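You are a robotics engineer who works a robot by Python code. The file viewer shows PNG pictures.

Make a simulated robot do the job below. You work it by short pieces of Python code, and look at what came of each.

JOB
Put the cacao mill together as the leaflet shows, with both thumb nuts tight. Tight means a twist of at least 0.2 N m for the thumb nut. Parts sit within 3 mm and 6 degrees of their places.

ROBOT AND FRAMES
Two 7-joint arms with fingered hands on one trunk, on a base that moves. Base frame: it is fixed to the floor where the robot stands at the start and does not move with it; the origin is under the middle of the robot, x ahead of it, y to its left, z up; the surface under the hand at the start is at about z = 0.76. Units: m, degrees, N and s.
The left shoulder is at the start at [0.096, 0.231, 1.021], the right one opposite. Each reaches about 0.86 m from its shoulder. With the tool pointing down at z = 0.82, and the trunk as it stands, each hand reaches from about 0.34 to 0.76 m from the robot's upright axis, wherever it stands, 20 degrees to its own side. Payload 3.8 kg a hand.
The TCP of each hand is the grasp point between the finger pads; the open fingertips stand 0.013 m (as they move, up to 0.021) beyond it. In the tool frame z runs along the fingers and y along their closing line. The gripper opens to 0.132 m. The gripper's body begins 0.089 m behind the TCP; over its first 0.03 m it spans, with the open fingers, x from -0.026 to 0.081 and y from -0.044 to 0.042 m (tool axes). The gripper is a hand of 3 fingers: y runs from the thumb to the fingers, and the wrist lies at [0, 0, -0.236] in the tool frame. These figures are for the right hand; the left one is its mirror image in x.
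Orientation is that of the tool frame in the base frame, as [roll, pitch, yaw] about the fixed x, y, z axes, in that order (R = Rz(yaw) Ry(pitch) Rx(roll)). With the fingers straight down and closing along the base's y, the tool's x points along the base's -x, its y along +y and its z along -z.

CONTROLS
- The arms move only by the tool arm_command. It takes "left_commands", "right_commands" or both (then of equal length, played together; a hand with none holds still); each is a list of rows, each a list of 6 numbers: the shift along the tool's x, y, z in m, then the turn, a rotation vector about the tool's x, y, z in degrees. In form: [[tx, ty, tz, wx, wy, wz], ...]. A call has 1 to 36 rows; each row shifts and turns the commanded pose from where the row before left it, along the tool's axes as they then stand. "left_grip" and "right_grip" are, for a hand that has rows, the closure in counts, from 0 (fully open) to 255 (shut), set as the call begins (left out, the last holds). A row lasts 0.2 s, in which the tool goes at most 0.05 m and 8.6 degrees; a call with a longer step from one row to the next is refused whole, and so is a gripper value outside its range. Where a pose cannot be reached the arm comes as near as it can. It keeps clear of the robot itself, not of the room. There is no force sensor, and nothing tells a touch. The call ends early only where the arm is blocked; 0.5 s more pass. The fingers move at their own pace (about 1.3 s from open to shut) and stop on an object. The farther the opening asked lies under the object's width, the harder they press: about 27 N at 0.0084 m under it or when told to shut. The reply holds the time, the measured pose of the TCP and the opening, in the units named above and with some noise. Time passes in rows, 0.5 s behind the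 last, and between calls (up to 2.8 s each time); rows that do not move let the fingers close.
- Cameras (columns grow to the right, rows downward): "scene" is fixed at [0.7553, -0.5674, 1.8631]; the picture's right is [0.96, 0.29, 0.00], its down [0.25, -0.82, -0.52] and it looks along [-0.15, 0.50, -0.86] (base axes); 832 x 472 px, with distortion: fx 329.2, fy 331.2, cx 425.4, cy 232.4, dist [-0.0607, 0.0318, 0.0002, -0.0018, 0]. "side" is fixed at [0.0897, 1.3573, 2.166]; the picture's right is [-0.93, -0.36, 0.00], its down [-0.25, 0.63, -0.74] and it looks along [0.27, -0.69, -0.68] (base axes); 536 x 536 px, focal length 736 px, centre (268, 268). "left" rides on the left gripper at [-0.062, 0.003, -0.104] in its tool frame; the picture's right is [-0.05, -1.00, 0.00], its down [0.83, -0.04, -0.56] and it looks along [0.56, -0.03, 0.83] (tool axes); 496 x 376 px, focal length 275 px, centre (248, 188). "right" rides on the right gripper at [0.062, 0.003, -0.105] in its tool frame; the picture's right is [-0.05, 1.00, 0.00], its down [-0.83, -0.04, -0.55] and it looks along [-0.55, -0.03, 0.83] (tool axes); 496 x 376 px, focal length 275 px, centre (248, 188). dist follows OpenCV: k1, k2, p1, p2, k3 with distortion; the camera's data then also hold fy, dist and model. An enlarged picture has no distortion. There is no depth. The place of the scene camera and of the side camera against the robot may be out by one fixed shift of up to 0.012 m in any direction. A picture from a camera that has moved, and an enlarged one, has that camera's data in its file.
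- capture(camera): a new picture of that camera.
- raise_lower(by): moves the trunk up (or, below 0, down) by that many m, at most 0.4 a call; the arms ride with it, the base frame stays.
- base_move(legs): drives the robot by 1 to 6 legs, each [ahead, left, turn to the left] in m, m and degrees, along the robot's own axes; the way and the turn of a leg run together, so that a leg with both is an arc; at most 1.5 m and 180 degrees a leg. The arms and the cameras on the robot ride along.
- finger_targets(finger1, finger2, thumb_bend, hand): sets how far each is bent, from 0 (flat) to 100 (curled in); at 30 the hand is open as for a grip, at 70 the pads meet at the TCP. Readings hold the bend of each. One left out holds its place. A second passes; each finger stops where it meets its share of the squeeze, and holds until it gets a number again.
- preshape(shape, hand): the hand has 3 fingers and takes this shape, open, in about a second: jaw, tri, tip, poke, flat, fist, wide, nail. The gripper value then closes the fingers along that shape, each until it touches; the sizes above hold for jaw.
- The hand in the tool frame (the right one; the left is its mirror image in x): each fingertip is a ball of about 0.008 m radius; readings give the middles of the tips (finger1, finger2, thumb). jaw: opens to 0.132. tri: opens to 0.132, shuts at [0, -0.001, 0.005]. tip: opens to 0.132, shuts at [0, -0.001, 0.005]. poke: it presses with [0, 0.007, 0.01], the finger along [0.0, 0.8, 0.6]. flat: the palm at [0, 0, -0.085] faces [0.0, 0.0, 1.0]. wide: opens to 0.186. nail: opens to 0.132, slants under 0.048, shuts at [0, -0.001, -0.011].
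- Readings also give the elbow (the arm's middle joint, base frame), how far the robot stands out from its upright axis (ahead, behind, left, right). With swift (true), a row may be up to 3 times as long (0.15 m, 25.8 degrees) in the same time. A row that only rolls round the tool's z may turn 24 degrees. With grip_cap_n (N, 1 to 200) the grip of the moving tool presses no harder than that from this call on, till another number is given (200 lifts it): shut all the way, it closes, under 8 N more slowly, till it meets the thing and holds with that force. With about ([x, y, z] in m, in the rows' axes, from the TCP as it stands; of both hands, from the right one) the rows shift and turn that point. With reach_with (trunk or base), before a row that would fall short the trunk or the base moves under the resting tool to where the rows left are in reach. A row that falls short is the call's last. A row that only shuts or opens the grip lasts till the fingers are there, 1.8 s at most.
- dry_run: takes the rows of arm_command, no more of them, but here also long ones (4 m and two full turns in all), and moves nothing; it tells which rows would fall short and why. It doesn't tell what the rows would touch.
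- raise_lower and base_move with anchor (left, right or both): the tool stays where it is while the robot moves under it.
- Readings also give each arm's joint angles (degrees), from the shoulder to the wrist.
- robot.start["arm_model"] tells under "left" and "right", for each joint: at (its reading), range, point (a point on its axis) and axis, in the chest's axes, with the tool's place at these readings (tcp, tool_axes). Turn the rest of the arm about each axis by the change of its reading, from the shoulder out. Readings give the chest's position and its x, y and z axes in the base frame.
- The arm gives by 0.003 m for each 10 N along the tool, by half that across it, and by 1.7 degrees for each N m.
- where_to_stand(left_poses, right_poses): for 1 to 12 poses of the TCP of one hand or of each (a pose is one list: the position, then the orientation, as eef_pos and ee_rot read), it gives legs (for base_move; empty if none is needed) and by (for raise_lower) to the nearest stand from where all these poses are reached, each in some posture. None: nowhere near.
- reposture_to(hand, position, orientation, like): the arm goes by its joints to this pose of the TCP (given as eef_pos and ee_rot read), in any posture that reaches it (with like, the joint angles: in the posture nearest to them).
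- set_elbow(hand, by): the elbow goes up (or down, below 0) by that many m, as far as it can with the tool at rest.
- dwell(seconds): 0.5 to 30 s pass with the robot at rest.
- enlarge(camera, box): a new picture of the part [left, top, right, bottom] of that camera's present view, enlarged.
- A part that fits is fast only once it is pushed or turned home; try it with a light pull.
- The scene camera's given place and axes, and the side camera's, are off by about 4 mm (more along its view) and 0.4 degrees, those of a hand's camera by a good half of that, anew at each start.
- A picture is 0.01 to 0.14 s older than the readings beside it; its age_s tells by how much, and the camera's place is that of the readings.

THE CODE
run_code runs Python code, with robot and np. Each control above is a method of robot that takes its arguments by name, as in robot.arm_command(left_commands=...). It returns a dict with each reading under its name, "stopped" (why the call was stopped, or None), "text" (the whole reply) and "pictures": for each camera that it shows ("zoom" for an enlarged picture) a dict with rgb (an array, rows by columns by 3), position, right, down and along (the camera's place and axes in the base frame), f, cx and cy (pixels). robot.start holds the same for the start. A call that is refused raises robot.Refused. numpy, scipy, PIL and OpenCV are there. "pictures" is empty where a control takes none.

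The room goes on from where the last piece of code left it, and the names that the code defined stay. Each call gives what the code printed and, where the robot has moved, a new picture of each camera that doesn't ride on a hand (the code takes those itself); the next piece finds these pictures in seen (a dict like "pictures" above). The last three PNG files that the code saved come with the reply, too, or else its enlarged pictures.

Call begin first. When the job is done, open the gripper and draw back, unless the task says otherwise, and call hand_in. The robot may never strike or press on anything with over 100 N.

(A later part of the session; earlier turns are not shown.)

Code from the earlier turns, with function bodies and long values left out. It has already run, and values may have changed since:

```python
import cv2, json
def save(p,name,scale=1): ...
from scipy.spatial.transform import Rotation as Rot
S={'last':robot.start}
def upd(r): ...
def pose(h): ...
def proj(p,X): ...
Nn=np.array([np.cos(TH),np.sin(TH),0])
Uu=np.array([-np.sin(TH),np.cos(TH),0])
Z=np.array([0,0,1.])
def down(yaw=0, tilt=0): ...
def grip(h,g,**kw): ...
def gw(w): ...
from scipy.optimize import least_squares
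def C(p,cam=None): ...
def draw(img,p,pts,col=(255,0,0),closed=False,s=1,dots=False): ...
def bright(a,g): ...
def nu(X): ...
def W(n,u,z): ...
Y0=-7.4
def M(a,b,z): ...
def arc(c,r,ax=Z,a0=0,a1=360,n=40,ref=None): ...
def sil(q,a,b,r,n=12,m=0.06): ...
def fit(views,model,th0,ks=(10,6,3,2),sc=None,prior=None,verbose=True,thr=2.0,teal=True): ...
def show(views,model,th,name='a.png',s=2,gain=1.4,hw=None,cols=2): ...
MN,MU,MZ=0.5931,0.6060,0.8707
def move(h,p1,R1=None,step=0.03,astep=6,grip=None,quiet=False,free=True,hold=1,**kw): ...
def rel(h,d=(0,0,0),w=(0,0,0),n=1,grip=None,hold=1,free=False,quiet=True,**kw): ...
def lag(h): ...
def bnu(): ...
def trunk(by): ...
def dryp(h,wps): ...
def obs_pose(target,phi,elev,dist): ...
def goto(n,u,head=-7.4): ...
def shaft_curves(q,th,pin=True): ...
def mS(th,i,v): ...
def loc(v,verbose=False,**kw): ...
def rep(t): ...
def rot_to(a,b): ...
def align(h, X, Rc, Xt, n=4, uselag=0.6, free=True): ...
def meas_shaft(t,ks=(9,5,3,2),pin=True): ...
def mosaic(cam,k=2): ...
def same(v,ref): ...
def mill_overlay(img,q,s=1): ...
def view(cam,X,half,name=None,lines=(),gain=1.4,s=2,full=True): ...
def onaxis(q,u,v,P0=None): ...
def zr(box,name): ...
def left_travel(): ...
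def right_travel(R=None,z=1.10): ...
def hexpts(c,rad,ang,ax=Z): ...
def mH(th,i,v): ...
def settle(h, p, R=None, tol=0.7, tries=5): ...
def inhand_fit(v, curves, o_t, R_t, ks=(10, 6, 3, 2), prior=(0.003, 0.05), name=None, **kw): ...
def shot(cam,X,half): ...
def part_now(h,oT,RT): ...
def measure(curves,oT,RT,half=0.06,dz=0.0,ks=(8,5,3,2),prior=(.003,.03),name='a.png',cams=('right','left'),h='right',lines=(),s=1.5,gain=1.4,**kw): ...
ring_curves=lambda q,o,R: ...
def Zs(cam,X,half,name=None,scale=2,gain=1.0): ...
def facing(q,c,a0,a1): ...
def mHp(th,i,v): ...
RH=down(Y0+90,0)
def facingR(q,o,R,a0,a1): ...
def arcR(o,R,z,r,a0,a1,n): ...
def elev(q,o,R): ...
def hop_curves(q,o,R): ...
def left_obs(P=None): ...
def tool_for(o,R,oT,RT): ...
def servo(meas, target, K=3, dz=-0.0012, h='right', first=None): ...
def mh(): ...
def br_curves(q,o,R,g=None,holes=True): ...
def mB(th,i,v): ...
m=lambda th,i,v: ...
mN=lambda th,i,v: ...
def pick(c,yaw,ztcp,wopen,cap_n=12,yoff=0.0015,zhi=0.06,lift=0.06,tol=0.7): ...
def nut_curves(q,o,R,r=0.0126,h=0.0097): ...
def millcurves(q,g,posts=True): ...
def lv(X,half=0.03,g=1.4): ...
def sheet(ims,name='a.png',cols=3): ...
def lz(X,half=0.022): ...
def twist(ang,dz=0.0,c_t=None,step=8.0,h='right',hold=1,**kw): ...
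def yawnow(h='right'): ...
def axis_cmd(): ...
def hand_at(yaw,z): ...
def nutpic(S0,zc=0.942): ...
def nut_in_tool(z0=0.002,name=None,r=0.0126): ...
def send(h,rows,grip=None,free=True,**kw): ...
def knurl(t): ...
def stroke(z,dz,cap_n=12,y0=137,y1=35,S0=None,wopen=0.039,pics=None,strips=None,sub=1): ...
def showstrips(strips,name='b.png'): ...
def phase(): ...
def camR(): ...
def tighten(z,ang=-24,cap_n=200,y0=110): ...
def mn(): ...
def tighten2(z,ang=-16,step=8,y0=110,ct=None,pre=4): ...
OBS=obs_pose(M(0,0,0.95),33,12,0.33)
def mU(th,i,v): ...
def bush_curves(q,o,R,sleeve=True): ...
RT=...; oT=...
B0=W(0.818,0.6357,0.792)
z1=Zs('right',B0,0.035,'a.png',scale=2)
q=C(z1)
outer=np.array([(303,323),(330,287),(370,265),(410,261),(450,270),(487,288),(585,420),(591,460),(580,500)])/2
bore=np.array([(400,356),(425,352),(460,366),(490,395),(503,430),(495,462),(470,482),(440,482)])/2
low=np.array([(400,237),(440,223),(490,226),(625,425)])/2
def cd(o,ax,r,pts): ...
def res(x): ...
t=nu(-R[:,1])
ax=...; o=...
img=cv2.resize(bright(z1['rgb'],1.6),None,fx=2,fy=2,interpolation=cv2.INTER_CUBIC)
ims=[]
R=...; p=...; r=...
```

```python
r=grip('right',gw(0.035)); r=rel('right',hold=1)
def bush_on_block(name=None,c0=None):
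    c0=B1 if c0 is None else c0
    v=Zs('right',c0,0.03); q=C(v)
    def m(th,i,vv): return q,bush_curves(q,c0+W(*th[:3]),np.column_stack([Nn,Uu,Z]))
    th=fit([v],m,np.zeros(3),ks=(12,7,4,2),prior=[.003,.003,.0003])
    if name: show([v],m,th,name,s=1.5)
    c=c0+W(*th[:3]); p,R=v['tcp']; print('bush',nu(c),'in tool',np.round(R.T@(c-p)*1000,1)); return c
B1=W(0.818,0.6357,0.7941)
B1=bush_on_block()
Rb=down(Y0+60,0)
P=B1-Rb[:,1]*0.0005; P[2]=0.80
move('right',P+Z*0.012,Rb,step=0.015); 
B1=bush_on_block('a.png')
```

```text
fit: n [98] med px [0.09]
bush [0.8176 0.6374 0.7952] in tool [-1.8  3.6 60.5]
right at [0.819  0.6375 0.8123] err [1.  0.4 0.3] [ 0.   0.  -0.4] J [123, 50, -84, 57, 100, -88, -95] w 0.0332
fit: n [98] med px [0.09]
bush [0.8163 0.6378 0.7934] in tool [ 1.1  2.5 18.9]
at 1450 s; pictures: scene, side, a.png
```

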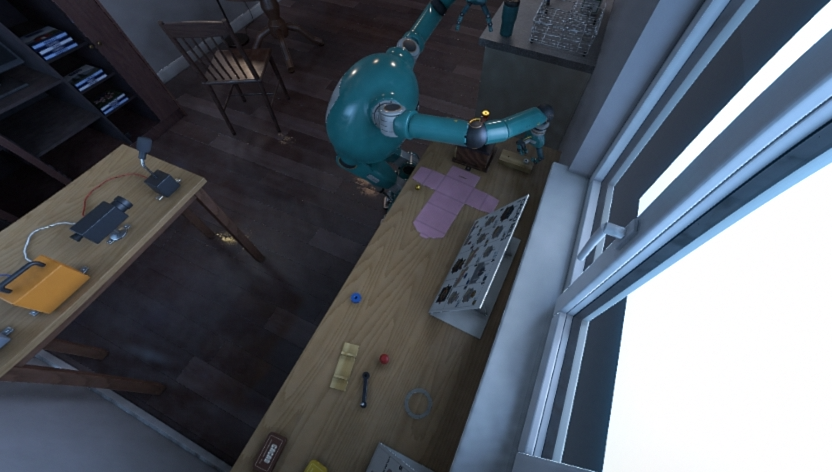

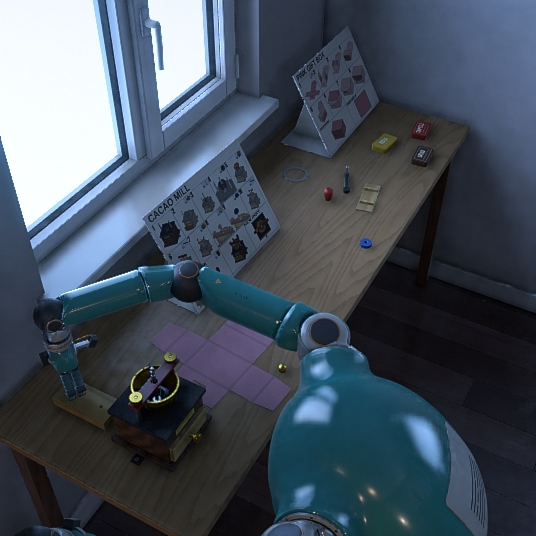

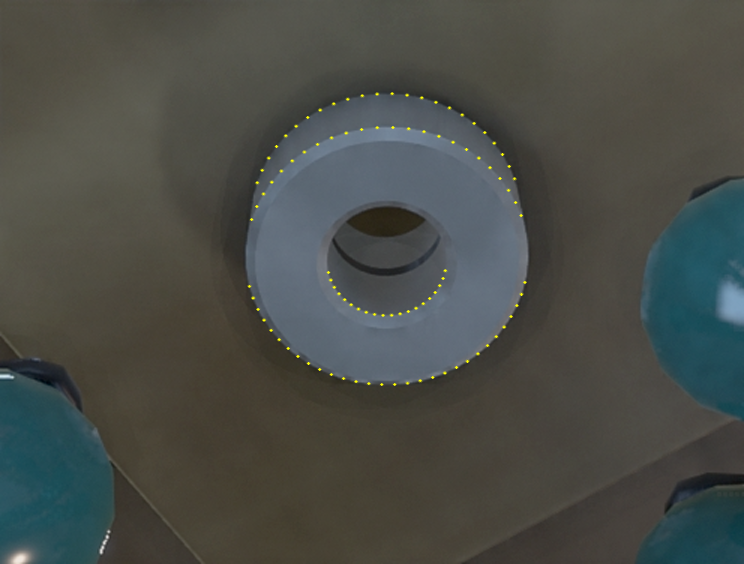

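```python
B1=W(0.8166,0.6377,0.794)
P=B1-Rb[:,1]*0.0005; P[2]=0.797
move('right',P,Rb,step=0.005); settle('right',P,tol=0.8)
ims=[bright(Zs('right',B1,0.035)['rgb'],1.5)]
for k in range(8):
    r=rel('right',(0,0,-0.002),n=1,hold=2,quiet=False); print(r['right_fingertips'])
    if lag('right')[2]>1.8: break
ims.append(bright(Zs('right',B1,0.035)['rgb'],1.5)); sheet(ims)
B1=bush_on_block()
Zs('side',B1,0.04,'c.png',scale=1.5); None
```

```text
right at [0.8165 0.6388 0.7965] err [-0.5  1.3 -0.5] [ 0.1 -0.   0.3] J [121, 49, -84, 58, 99, -86, -95] w 0.0332
right settled [ 0.4 -0.3  0.7] 1
right at [0.8169 0.6369 0.7945] lag [-0.2 -0.5 -0.8] w 0.0332
[[0.0123, 0.0253, -0.0105], [-0.0121, 0.0247, -0.0111], [0.0003, -0.0261, -0.0118]]
right at [0.817  0.637  0.7945] lag [-0.1 -0.4  1.2] w 0.0332
[[0.0123, 0.0253, -0.0105], [-0.0121, 0.0247, -0.0111], [0.0003, -0.0261, -0.0118]]
right at [0.8175 0.6381 0.7901] lag [ 0.5  0.7 -1.2] w 0.0332
[[0.0123, 0.0253, -0.0105], [-0.0121, 0.0247, -0.0111], [0.0003, -0.0261, -0.0118]]
right at [0.8176 0.6372 0.7896] lag [ 0.6 -0.2  0.3] w 0.0332
[[0.0123, 0.0253, -0.0105], [-0.0121, 0.0247, -0.0111], [0.0003, -0.0261, -0.0118]]
right at [0.8164 0.6373 0.7877] lag [-0.6 -0.2  0.4] w 0.0332
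[[0.0123, 0.0253, -0.0105], [-0.0121, 0.0247, -0.0111], [0.0003, -0.0261, -0.0118]]
right at [0.8195 0.6385 0.7859] lag [2.4 1.  0.6] w 0.0332
[[0.0123, 0.0253, -0.0105], [-0.0121, 0.0247, -0.0111], [0.0003, -0.0261, -0.0118]]
right at [0.8169 0.6373 0.7834] lag [-0.1 -0.1  0.1] w 0.0332
[[0.0123, 0.0253, -0.0105], [-0.0121, 0.0247, -0.0111], [0.0003, -0.0261, -0.0118]]
right at [0.8166 0.6371 0.7835] lag [-0.4 -0.4  2.2] w 0.0352
[[0.0123, 0.0253, -0.0105], [-0.0121, 0.0247, -0.0111], [0.0003, -0.0261, -0.0118]]
fit: n [98] med px [0.1]
bush [0.816  0.6375 0.7938] in tool [ -0.1   0.8 -10.3]
at 1457 s; pictures: scene, side, a.png, c.png
```

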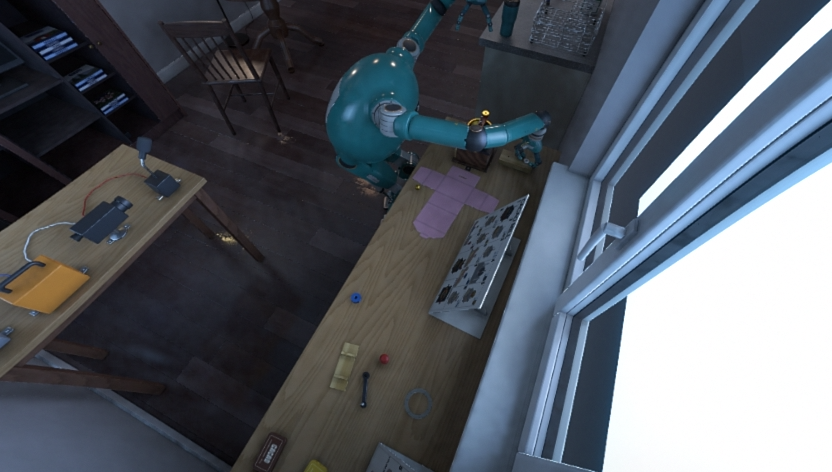

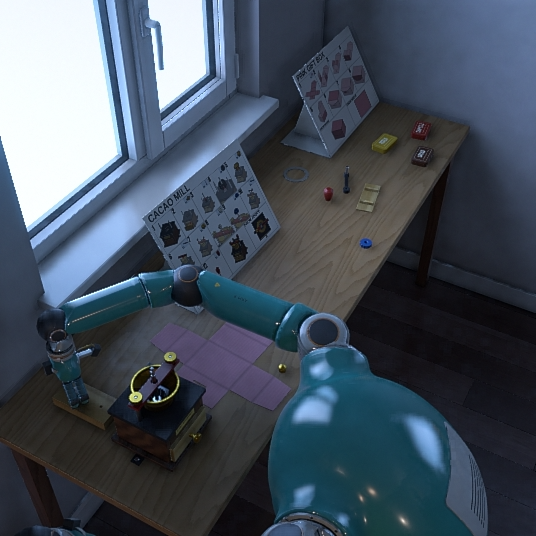

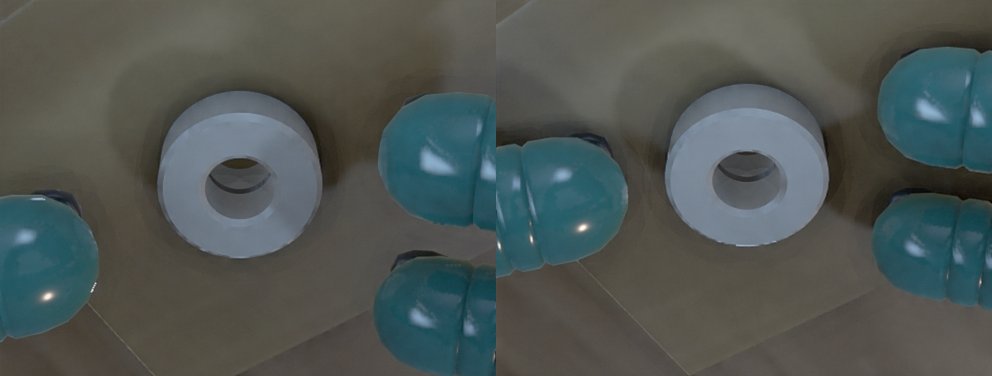

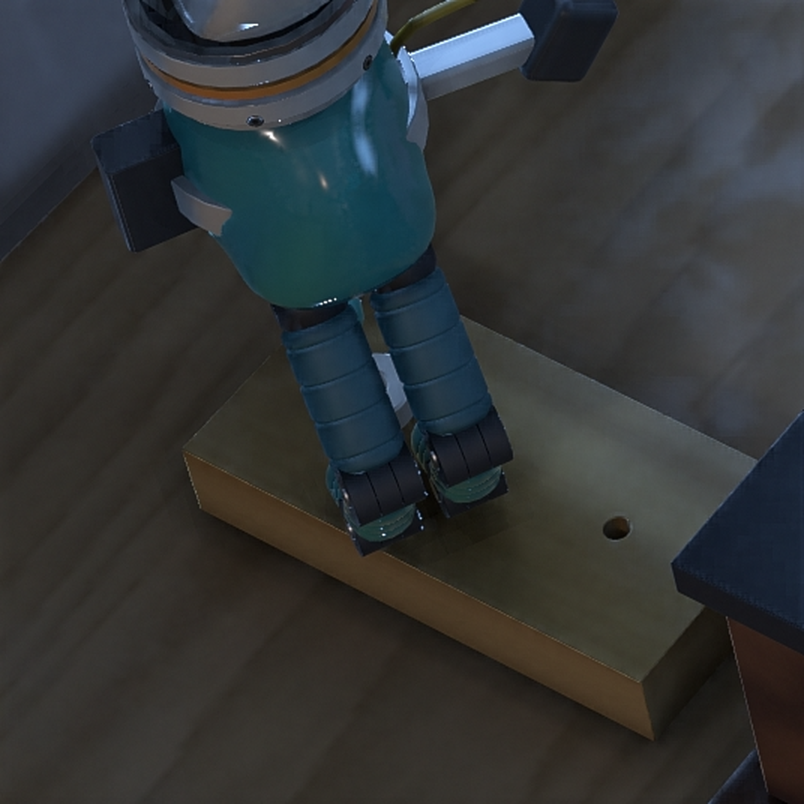

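```python
r=grip('right',255,grip_cap_n=5); r=rel('right',hold=3,quiet=False); print(r['right_fingertips'],r['right_bend'])
ims=[bright(Zs('right',B1,0.035)['rgb'],1.5)]
r=rel('right',(0,0,0.005),n=1,hold=2,free=True,quiet=False); print(r['right_fingertips'])
ims.append(bright(Zs('right',pose('right')[0]+Z*0.01,0.035)['rgb'],1.5)); sheet(ims)
```

```text
right at [0.8167 0.637  0.7831] lag [-0.4 -0.5  1.8] w 0.0148
[[0.0125, 0.0143, -0.011], [-0.0121, 0.0129, -0.0115], [0.0002, -0.0186, -0.0131]] [72.0, 72.0, 53.0]
right at [0.8183 0.6377 0.787 ] lag [1.  0.2 0.6] w 0.0145
[[0.0125, 0.0143, -0.011], [-0.0121, 0.0129, -0.0115], [0.0002, -0.0186, -0.0131]]
at 1460 s; pictures: scene, side, a.png
```

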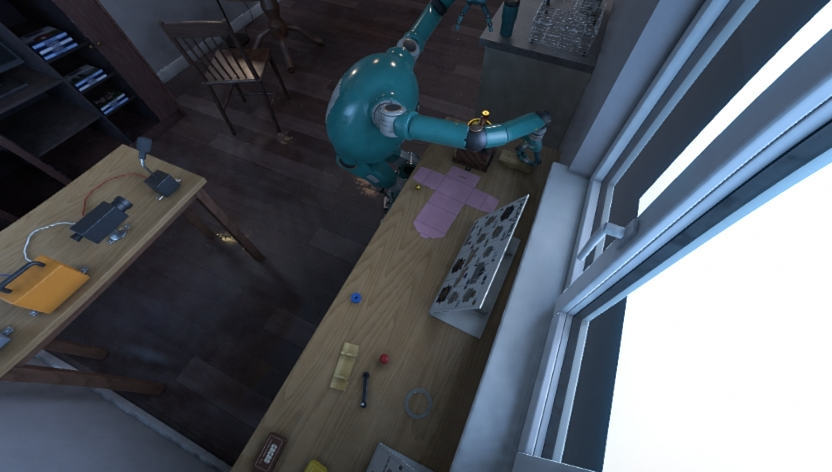

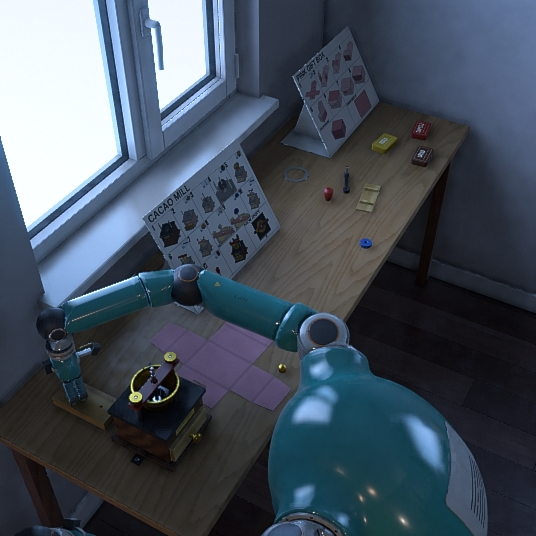

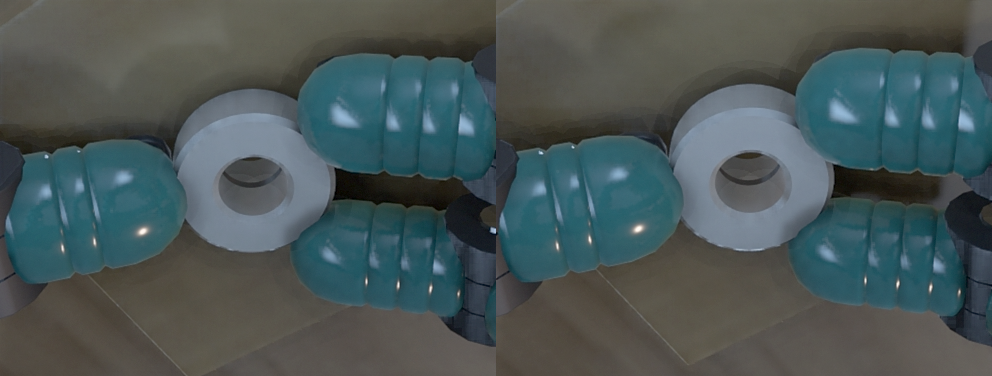

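```python
r=rel('right',(0,0,0.016),n=3,hold=1,free=True,quiet=False)
RT0=np.diag([-1.,1,-1])
def bush_in_hand(name='a.png'):
    global oT,RT
    p,R=pose('right'); v=Zs('right',p+R@oT,0.03)
    oT,RT=inhand_fit(v,bush_curves,oT,RT,name=name,prior=(.002,.05))
    print('axis in tool',np.round(np.degrees(RT[:2,2]),1),'w',S['last']['right_width'])
oT=np.array([0,0.0,-0.0103]); RT=RT0.copy()
bush_in_hand('a.png')
r=rel('right',(0,0,0.04),n=5,hold=1,free=True,quiet=False)
bush_in_hand('b.png')
```

```text
right at [0.818  0.6374 0.8032] lag [ 0.6 -0.1  0.6] w 0.0145
fit: n [71] med px [0.08]
in hand mm [  1.12   1.66 -11.72] turn [ 1.65 -1.11 -0.  ]
axis in tool [1.1 1.6] w 0.0145
right at [0.8177 0.6378 0.8428] lag [0.2 0.3 0.2] w 0.0145
fit: n [70] med px [0.07]
in hand mm [  0.22  -0.55 -12.63] turn [-0.07 -0.15 -0.01]
axis in tool [1.3 1.6] w 0.0145
at 1462 s; pictures: scene, side, a.png, b.png
```

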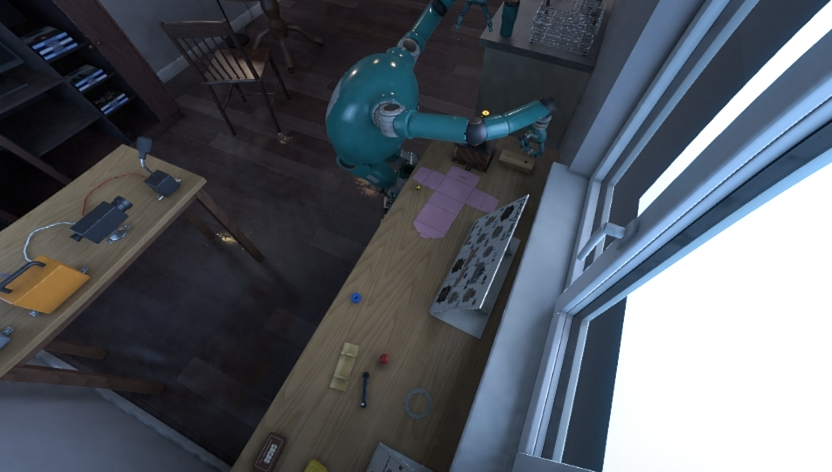

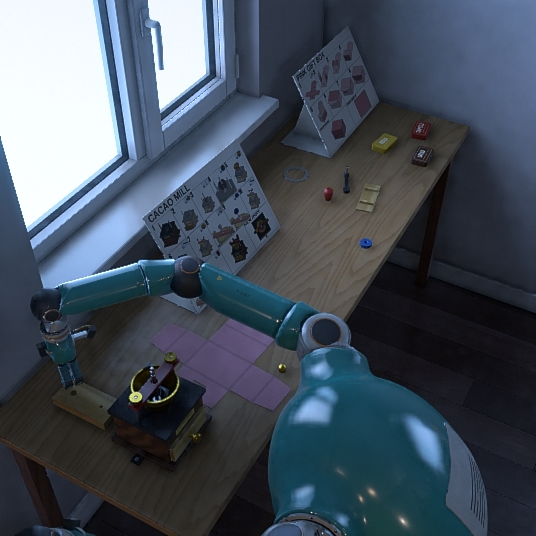

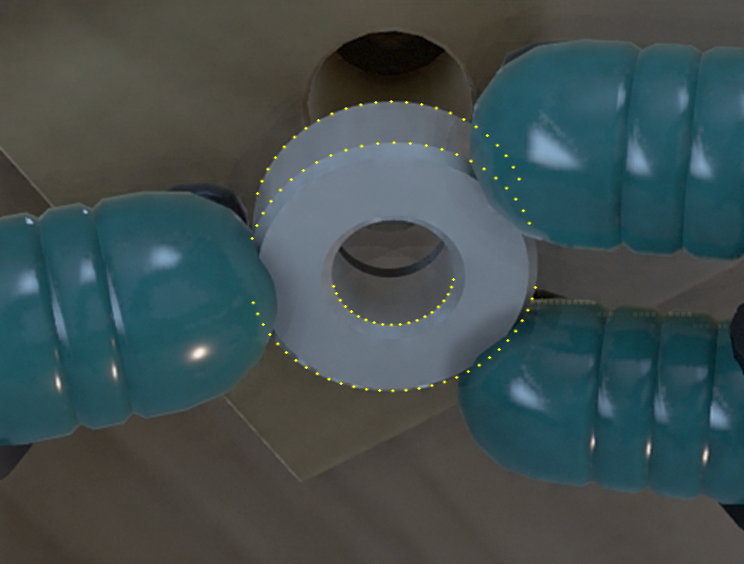

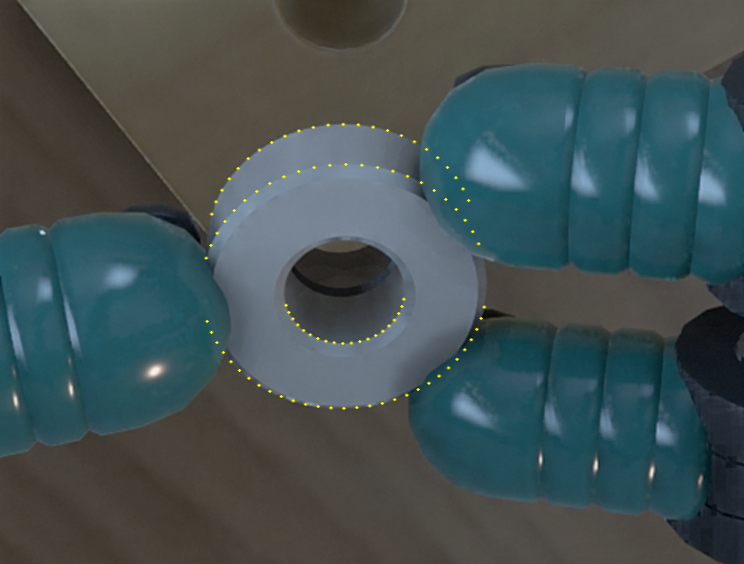

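```python
print(OBS[0], nu(OBS[0]))
move('right',W(0.79,0.6378,1.03),Rb,step=0.02)
move('right',W(0.66,0.66,1.06),down(Y0+90,0),step=0.015,astep=3)
print(bnu())
```

```text
[0.58   0.7114 0.9877] [0.4836 0.7802 0.9877]
right at [0.7907 0.6379 1.0309] err [0.7 0.1 0.9] [0.1 0.  0.2] J [144, 46, -83, 41, 105, -110, -101] w 0.014
right at [0.6587 0.661  1.0619] err [-1.3  1.   1.9] [ 0.1 -0.  -0.2] J [146, 55, -74, 76, 114, -112, -100] w 0.014
[0.1255 0.5861]
at 1467 s; pictures: scene, side
```

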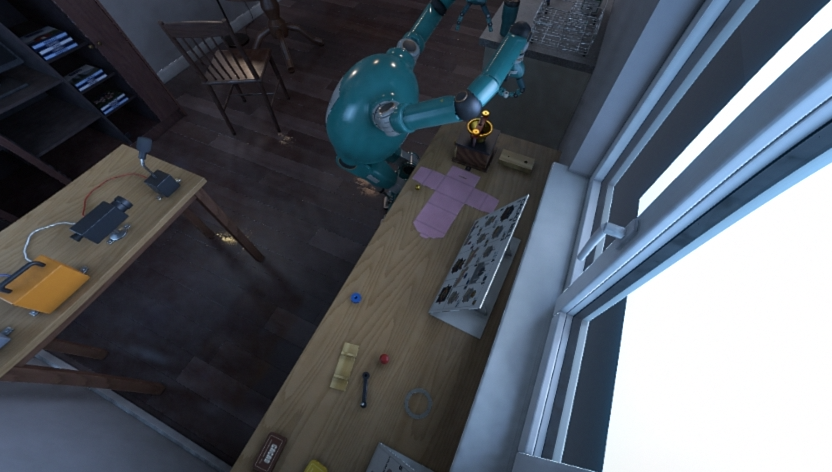

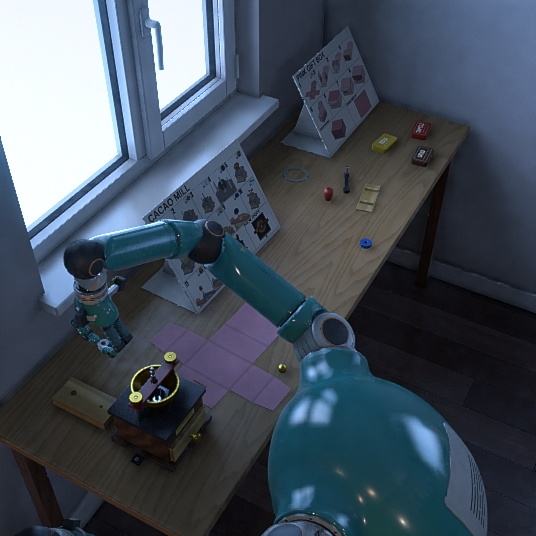

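```python
goto(0.045,0.62); print(bnu(),S['last']['robot x, y, heading'])
trunk(0.1)
print(nu(pose('right')[0]),nu(pose('left')[0]),S['last']['right_width'])
move('right',M(0,0,1.05),RH,step=0.015,astep=3)
bush_in_hand('a.png')
```

```text
base [0.0433 0.6226] -7.7 stopped None t 1469.3
[0.0433 0.6226] [0.1231, 0.6118, -7.7]
trunk [-0.404, 0.078] None
[0.5732 0.5081 1.1591] [0.4483 0.9246 1.1977] 0.0141
right at [0.5917 0.6077 1.0512] err [-1.4  1.7  1.2] [ 0.1 -0.  -0. ] J [131, 37, -79, 68, 109, -98, -119] w 0.0141
fit: n [56] med px [0.51]
in hand mm [  1.34  -0.01 -12.62] turn [7.42 5.84 0.02]
axis in tool [-4.5  9. ] w 0.0141
at 1474 s; pictures: scene, side, a.png
```

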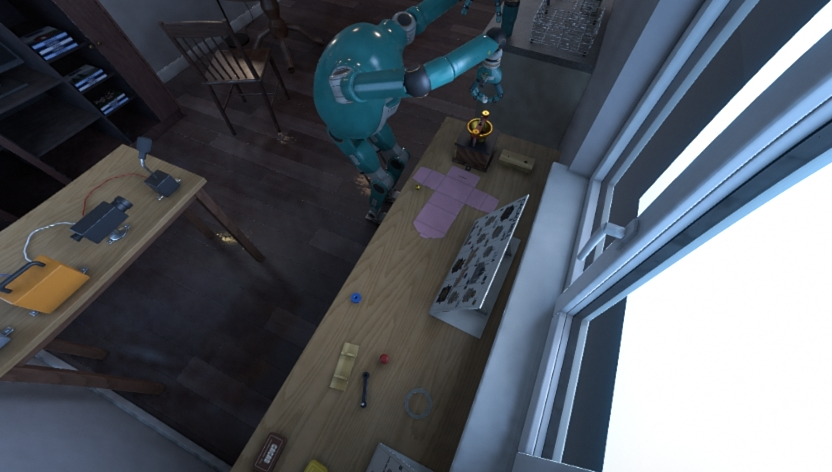

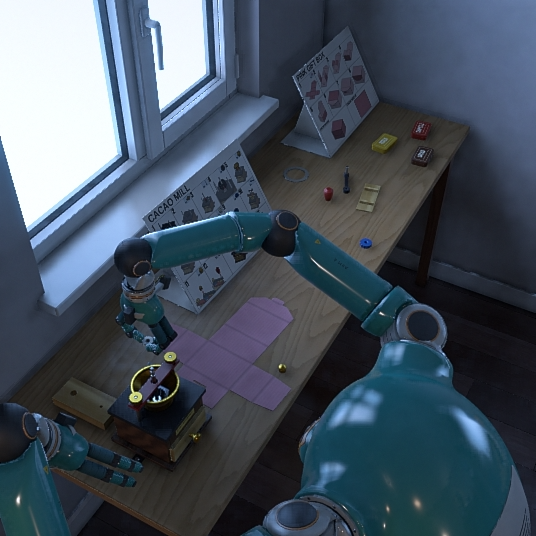

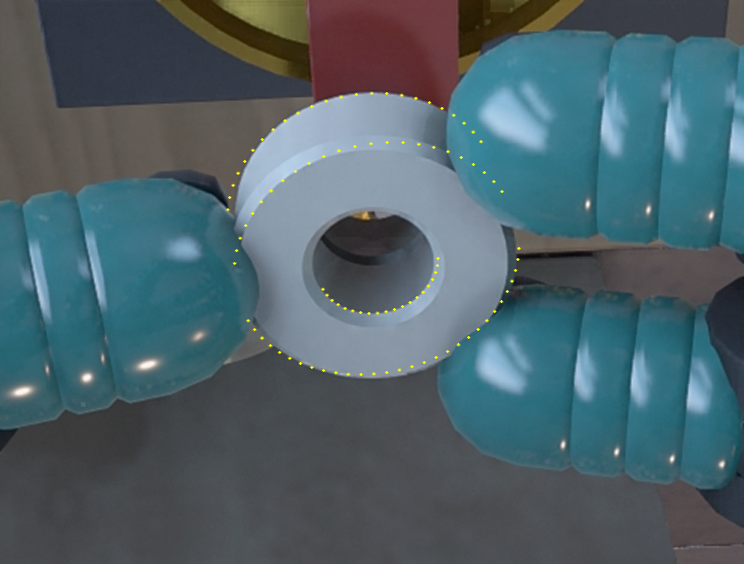

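```python
oT=np.array([0.0007,0.0003,-0.0124]); RT=Rot.from_rotvec(np.radians([1.6,-1.2,0])).as_matrix()@RT0
OBS=obs_pose(M(0,0,0.955),25,12,0.24); print(nu(OBS[0])); print(dryp('left',[(W(0.47,0.82,1.06),down(Y0+110,-36)),OBS]))
```

```text
[0.5461 0.7139 0.974 ]
2 every row is in reach
None
at 1474 s; pictures: scene, side
```

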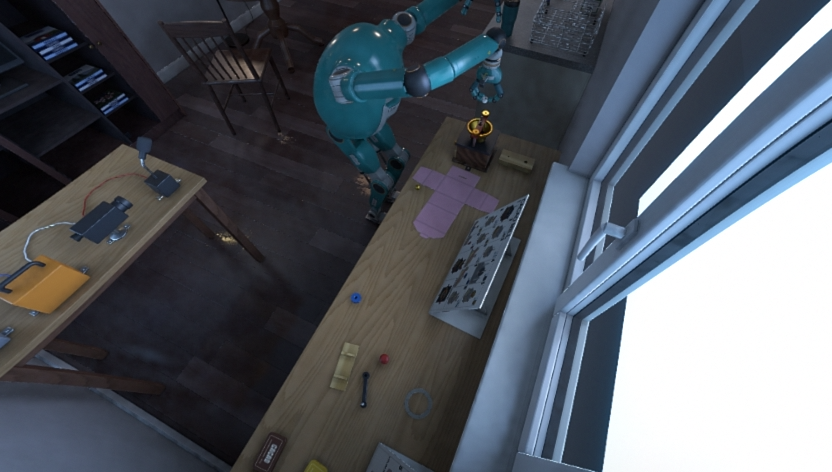

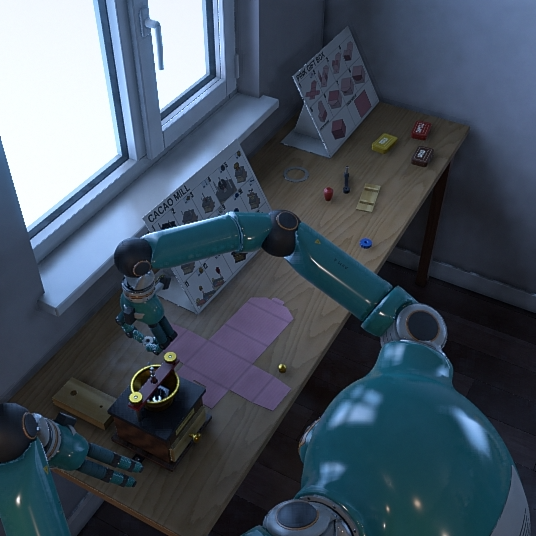

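```python
OBS=obs_pose(M(0,0,0.96),25,12,0.28); print(nu(OBS[0]))
left_obs()
o=M(-0.0008,-0.0005,1.005)
p,R=tool_for(o,RH@RT0,oT,RT0)
move('right',p,RH,step=0.012)
v=view('left',M(0,0,0.97),0.05,'a.png',lines=[])
v2=view('right',M(0,0,0.97),0.05,'b.png',lines=[])
```

```text
[0.5295 0.7494 0.9873]
right at [0.5915 0.6053 0.9921] err [-1.1 -0.9 -0.5] [ 0.1 -0.  -0. ] J [124, 38, -81, 74, 105, -91, -117] w 0.0141
at 1478 s; pictures: scene, side, a.png, b.png
```

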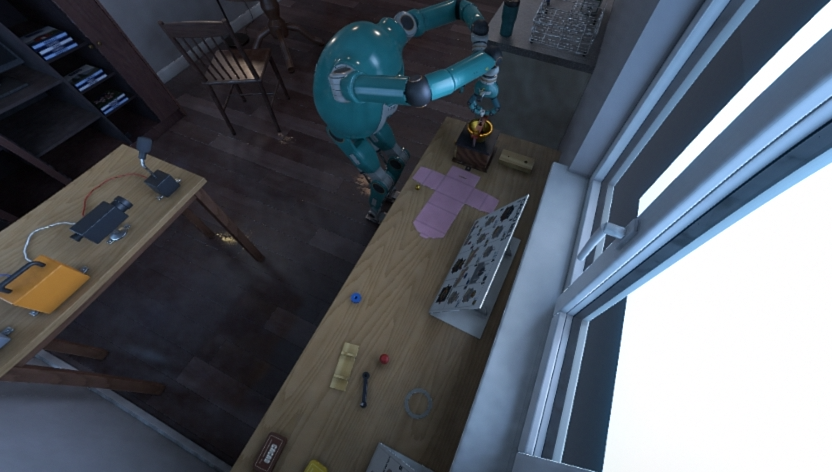

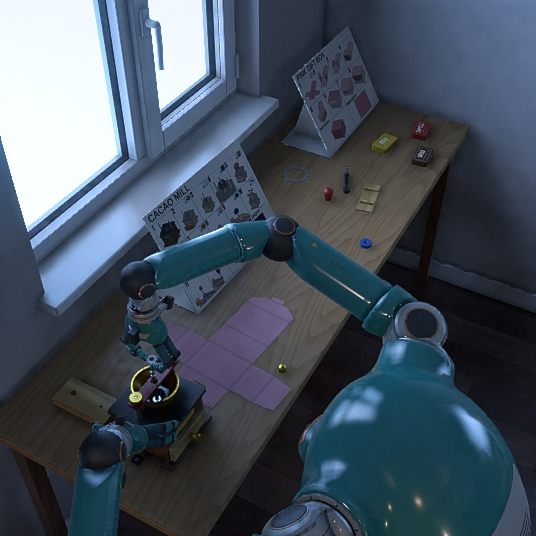

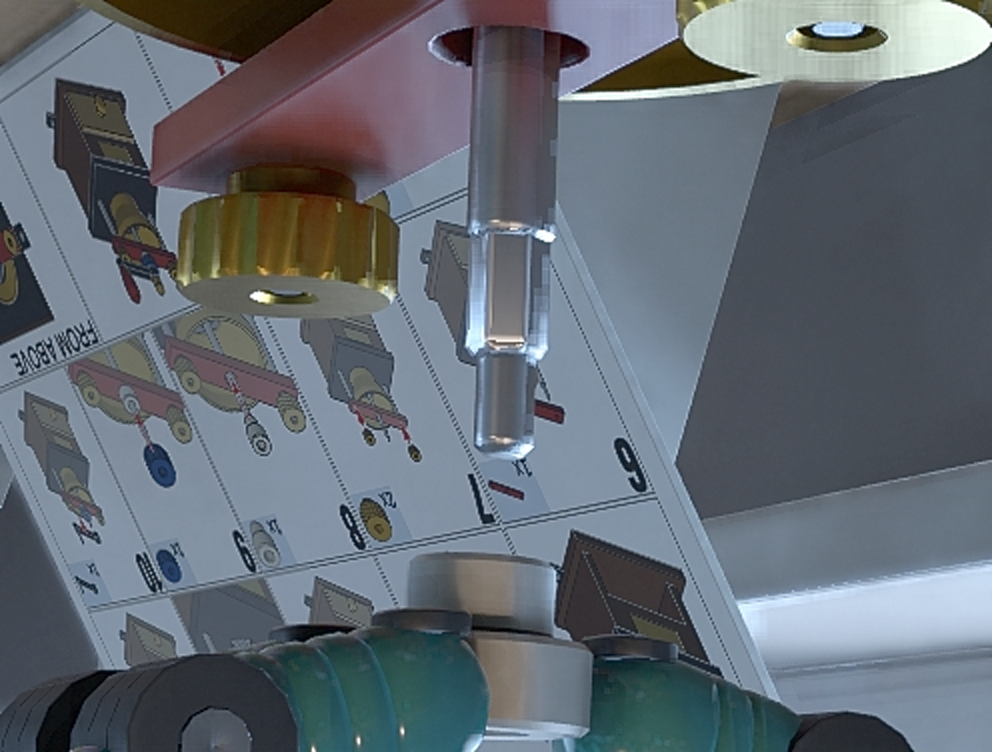

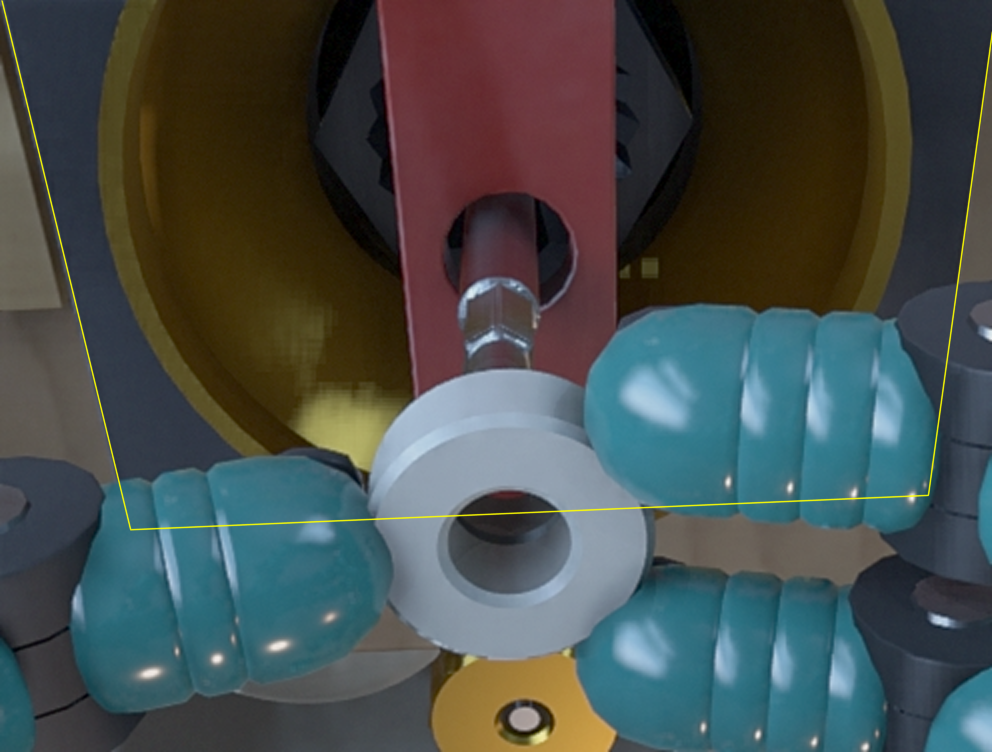

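```python
def bush_curves(q,o,R,sleeve=True):
    e=elev(q,o,R); r=0.0116; cs=[]
    if e>25:
        cs+=[arcR(o,R,-0.0008,r,*facingR(q,o,R,140,220),20),arcR(o,R,-0.0008,0.0049,*facingR(q,o,R,100,260),20),arcR(o,R,-0.0083,r,*facingR(q,o,R,-45,45),20),arcR(o,R,0,0.0057,*facingR(q,o,R,-50,50),12)]
    else:
        cs+=[arcR(o,R,-0.0083,r,*facingR(q,o,R,-60,10),10),arcR(o,R,-0.0008,r,*facingR(q,o,R,-60,10),10)]
        if sleeve: cs+=sil(q,o-R[:,2]*0.0150,o-R[:,2]*0.0105,0.0072,7,0.1)+[arcR(o,R,-0.0158,0.0068,*facingR(q,o,R,-60,60),12)]
    return cs
def shaft_c(q,t,zmin=0.936,zmax=0.98):
    a=lambda z: M(t[0]*(z-0.87)/0.1,t[1]*(z-0.87)/0.1,z+t[2])
    cs=[]
    if zmin<0.95: cs+=sil(q,a(zmin),a(min(zmax,0.9525)),0.0045,14)
    if zmax>0.968: cs+=sil(q,a(0.9665),a(min(zmax,0.9748)),0.003,8)
    return cs
o,Rp=measure(bush_curves,oT,RT,half=0.045,dz=-0.02,name='a.png',prior=(.002,.02))
vs=S['vs']
def m(th,i,v): return v['q'],shaft_c(v['q'],[th[0],th[1],0],zmax=0.953 if i==0 else 0.98)
th=fit(vs,m,np.zeros(2),ks=(8,5,3,2),prior=[.002,.001]); print('shaft at 0.97',th*1000); show(vs,m,th,'b.png',s=1.5)
```

```text
fit: n [58, 35] med px [0.4, 0.87]
part [  -1.53   -2.06 1003.52] tilt [-3.85 -0.95] yaw 90.05 | fit moved [ 0.5 -0.2 -0.4] [-0.3 -2.3 -0. ] lag [-0.7 -0.6 -0.3] camshift [array([-0.1, -0.5, -0.6]), array([-0.6, -0.3, -1.4])]
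fit: n [27, 22] med px [0.48, 0.16]
shaft at 0.97 [0.0495 0.6284]
at 1478 s; pictures: a.png, b.png
```

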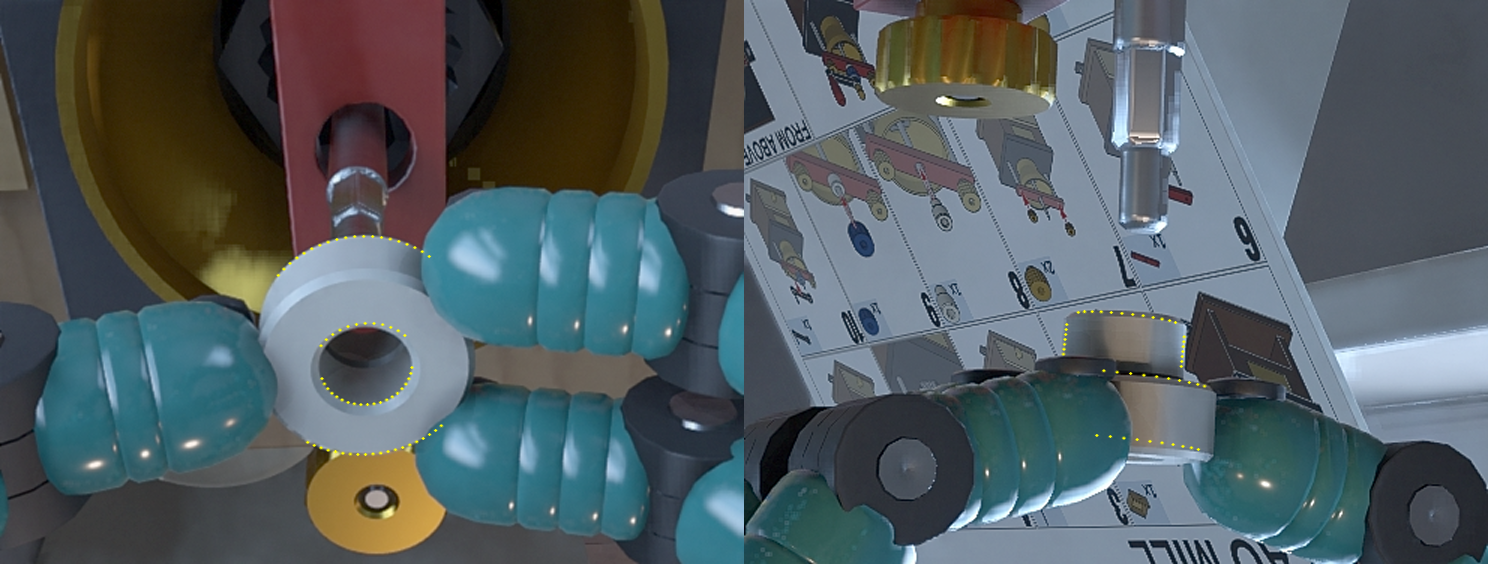

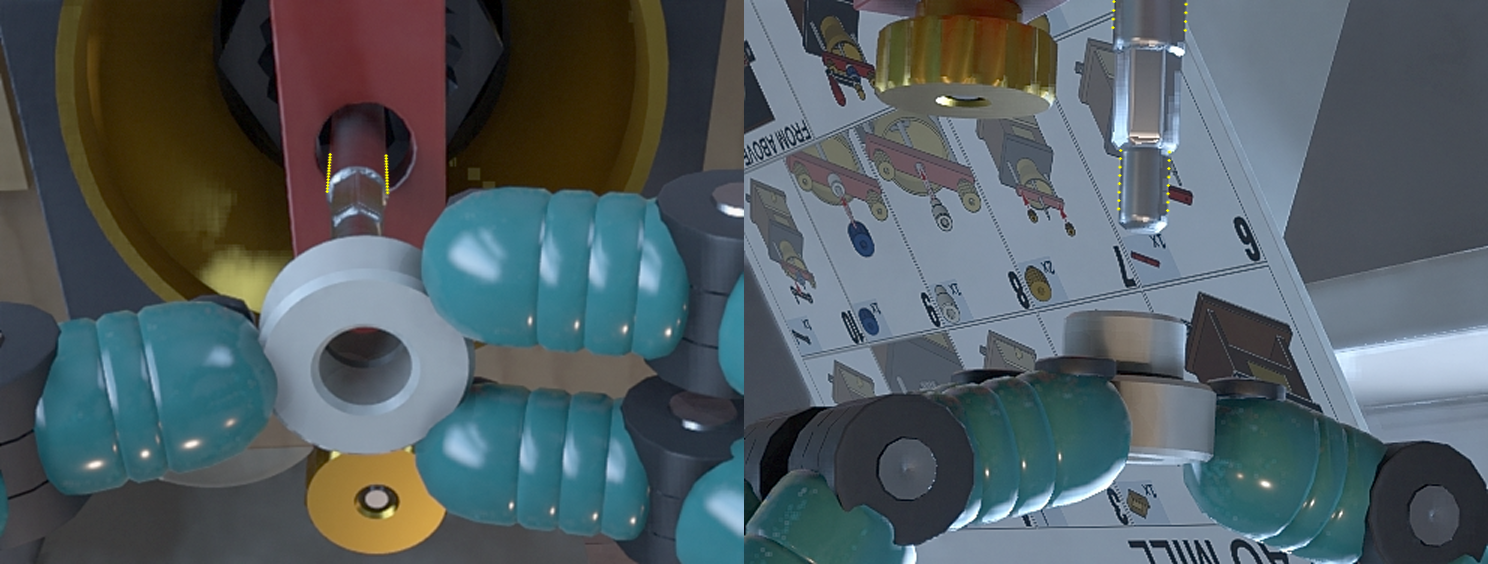

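```python
def bush_curves(q,o,R,sleeve=True):
    e=elev(q,o,R); r=0.0116; cs=[]
    if e>25:
        cs+=[arcR(o,R,-0.0008,r,*facingR(q,o,R,140,220),20),arcR(o,R,-0.0008,0.0049,*facingR(q,o,R,100,260),20),arcR(o,R,-0.0083,r,*facingR(q,o,R,-45,45),20),arcR(o,R,0,0.0057,*facingR(q,o,R,-50,50),12)]
    else:
        if sleeve: cs+=sil(q,o-R[:,2]*0.0150,o-R[:,2]*0.0105,0.0072,9,0.1)
        cs+=sil(q,o-R[:,2]*0.008,o-R[:,2]*0.001,r,7,0.1)[:1]
    return cs
E=o-Rp[:,2]*0.016
Rc=rot_to(W(np.radians(-2.5),np.radians(-1.0),1)/np.linalg.norm(W(np.radians(-2.5),np.radians(-1.0),1)),Z)
align('right',E,Rc,M(0.0,0.0004,0.980),n=4)
o,Rp=measure(bush_curves,oT,RT,half=0.045,dz=-0.015,name='a.png',prior=(.002,.015))
print('entry',np.round((nu(o-Rp[:,2]*0.016)-[MN,MU,0])*1000,2))
```

```text
Traceback (most recent call last):
  File "code126", line 12, in <module>
    o,Rp=measure(bush_curves,oT,RT,half=0.045,dz=-0.015,name='a.png',prior=(.002,.015))
         ~~~~~~~^^^^^^^^^^^^^^^^^^^^^^^^^^^^^^^^^^^^^^^^^^^^^^^^^^^^^^^^^^^^^^^^^^^^^^^
  File "code61", line 11, in measure
    th=fit(vs,m,np.zeros(6),ks=ks,prior=[prior[0]]*3+[prior[1]]*3,**kw)
  File "code19", line 45, in fit
    th=least_squares(res,th/sc,loss='cauchy',f_scale=max(0.5,k/5),diff_step=None,max_nfev=40).x*sc
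       ~~~~~~~~~~~~~^^^^^^^^^^^^^^^^^^^^^^^^^^^^^^^^^^^^^^^^^^^^^^^^^^^^^^^^^^^^^^^^^^^^^^^^^
  File "code19", line 41, in res
    q,cs=model(t,i,v); out.append(((proj(q,np.vstack(cs))-P)*N).sum(1)[OK])
                                    ~~~~~~~~~~~~~~~~~~~~~^~
ValueError: operands could not be broadcast together with shapes (72,2) (25,2)
at 1480 s; pictures: scene, side, 2657_zoom.png, 2659_zoom.png, 2661_zoom.png
```

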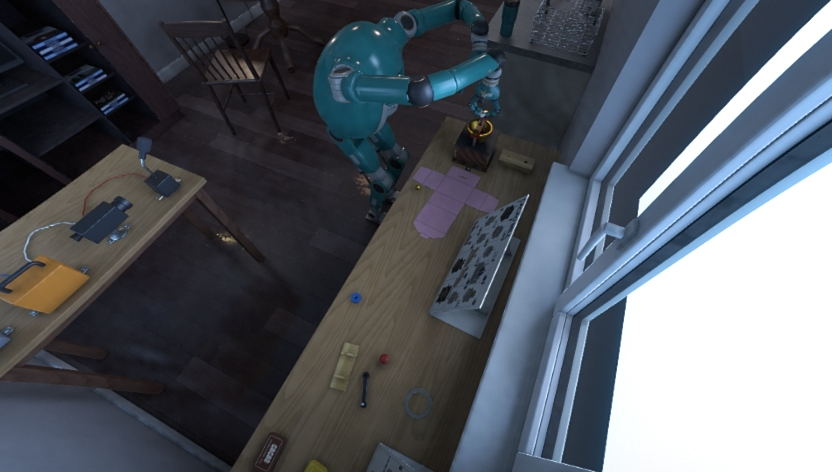

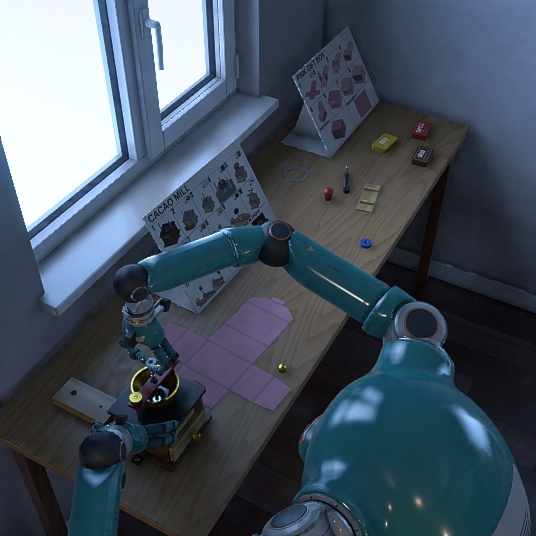

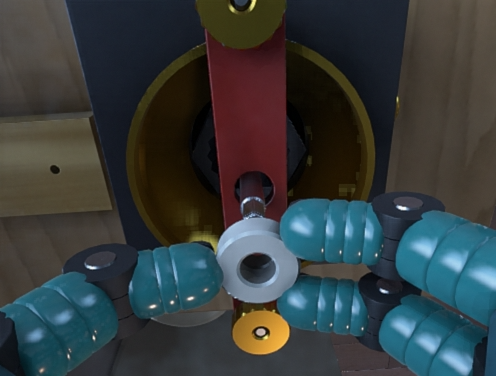

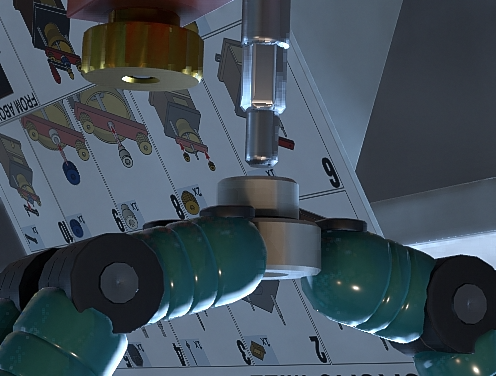

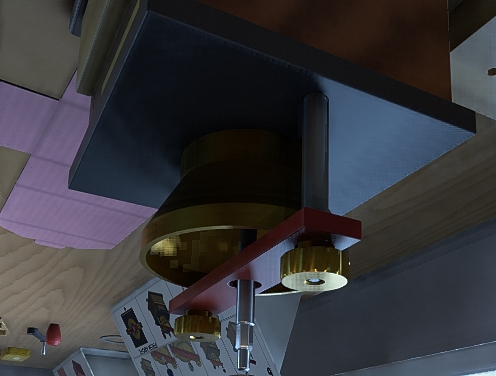

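```python
rel('right',(0.0004,0.0002,-0.002),n=1,hold=1)
ims=[]
for k in range(3):
    r=rel('right',(0,0,-0.005),n=3,hold=2,quiet=False)
    ims.append(lv(M(0,0,0.965),0.04)); 
    if lag('right')[2]>2.2: break
p,R=pose('right'); ims.append(bright(Zs('right',p+R@oT,0.035)['rgb'],1.3))
sheet(ims,cols=2)
```

```text
right at [0.5934 0.6072 0.9779] lag [ 0.7 -0.8  0.2] w 0.0141
right at [0.5931 0.6066 0.9715] lag [ 0.4 -1.4 -1.2] w 0.0141
right at [0.5931 0.607  0.9696] lag [ 0.3 -1.   1.9] w 0.0141
at 1484 s; pictures: scene, side, a.png
```

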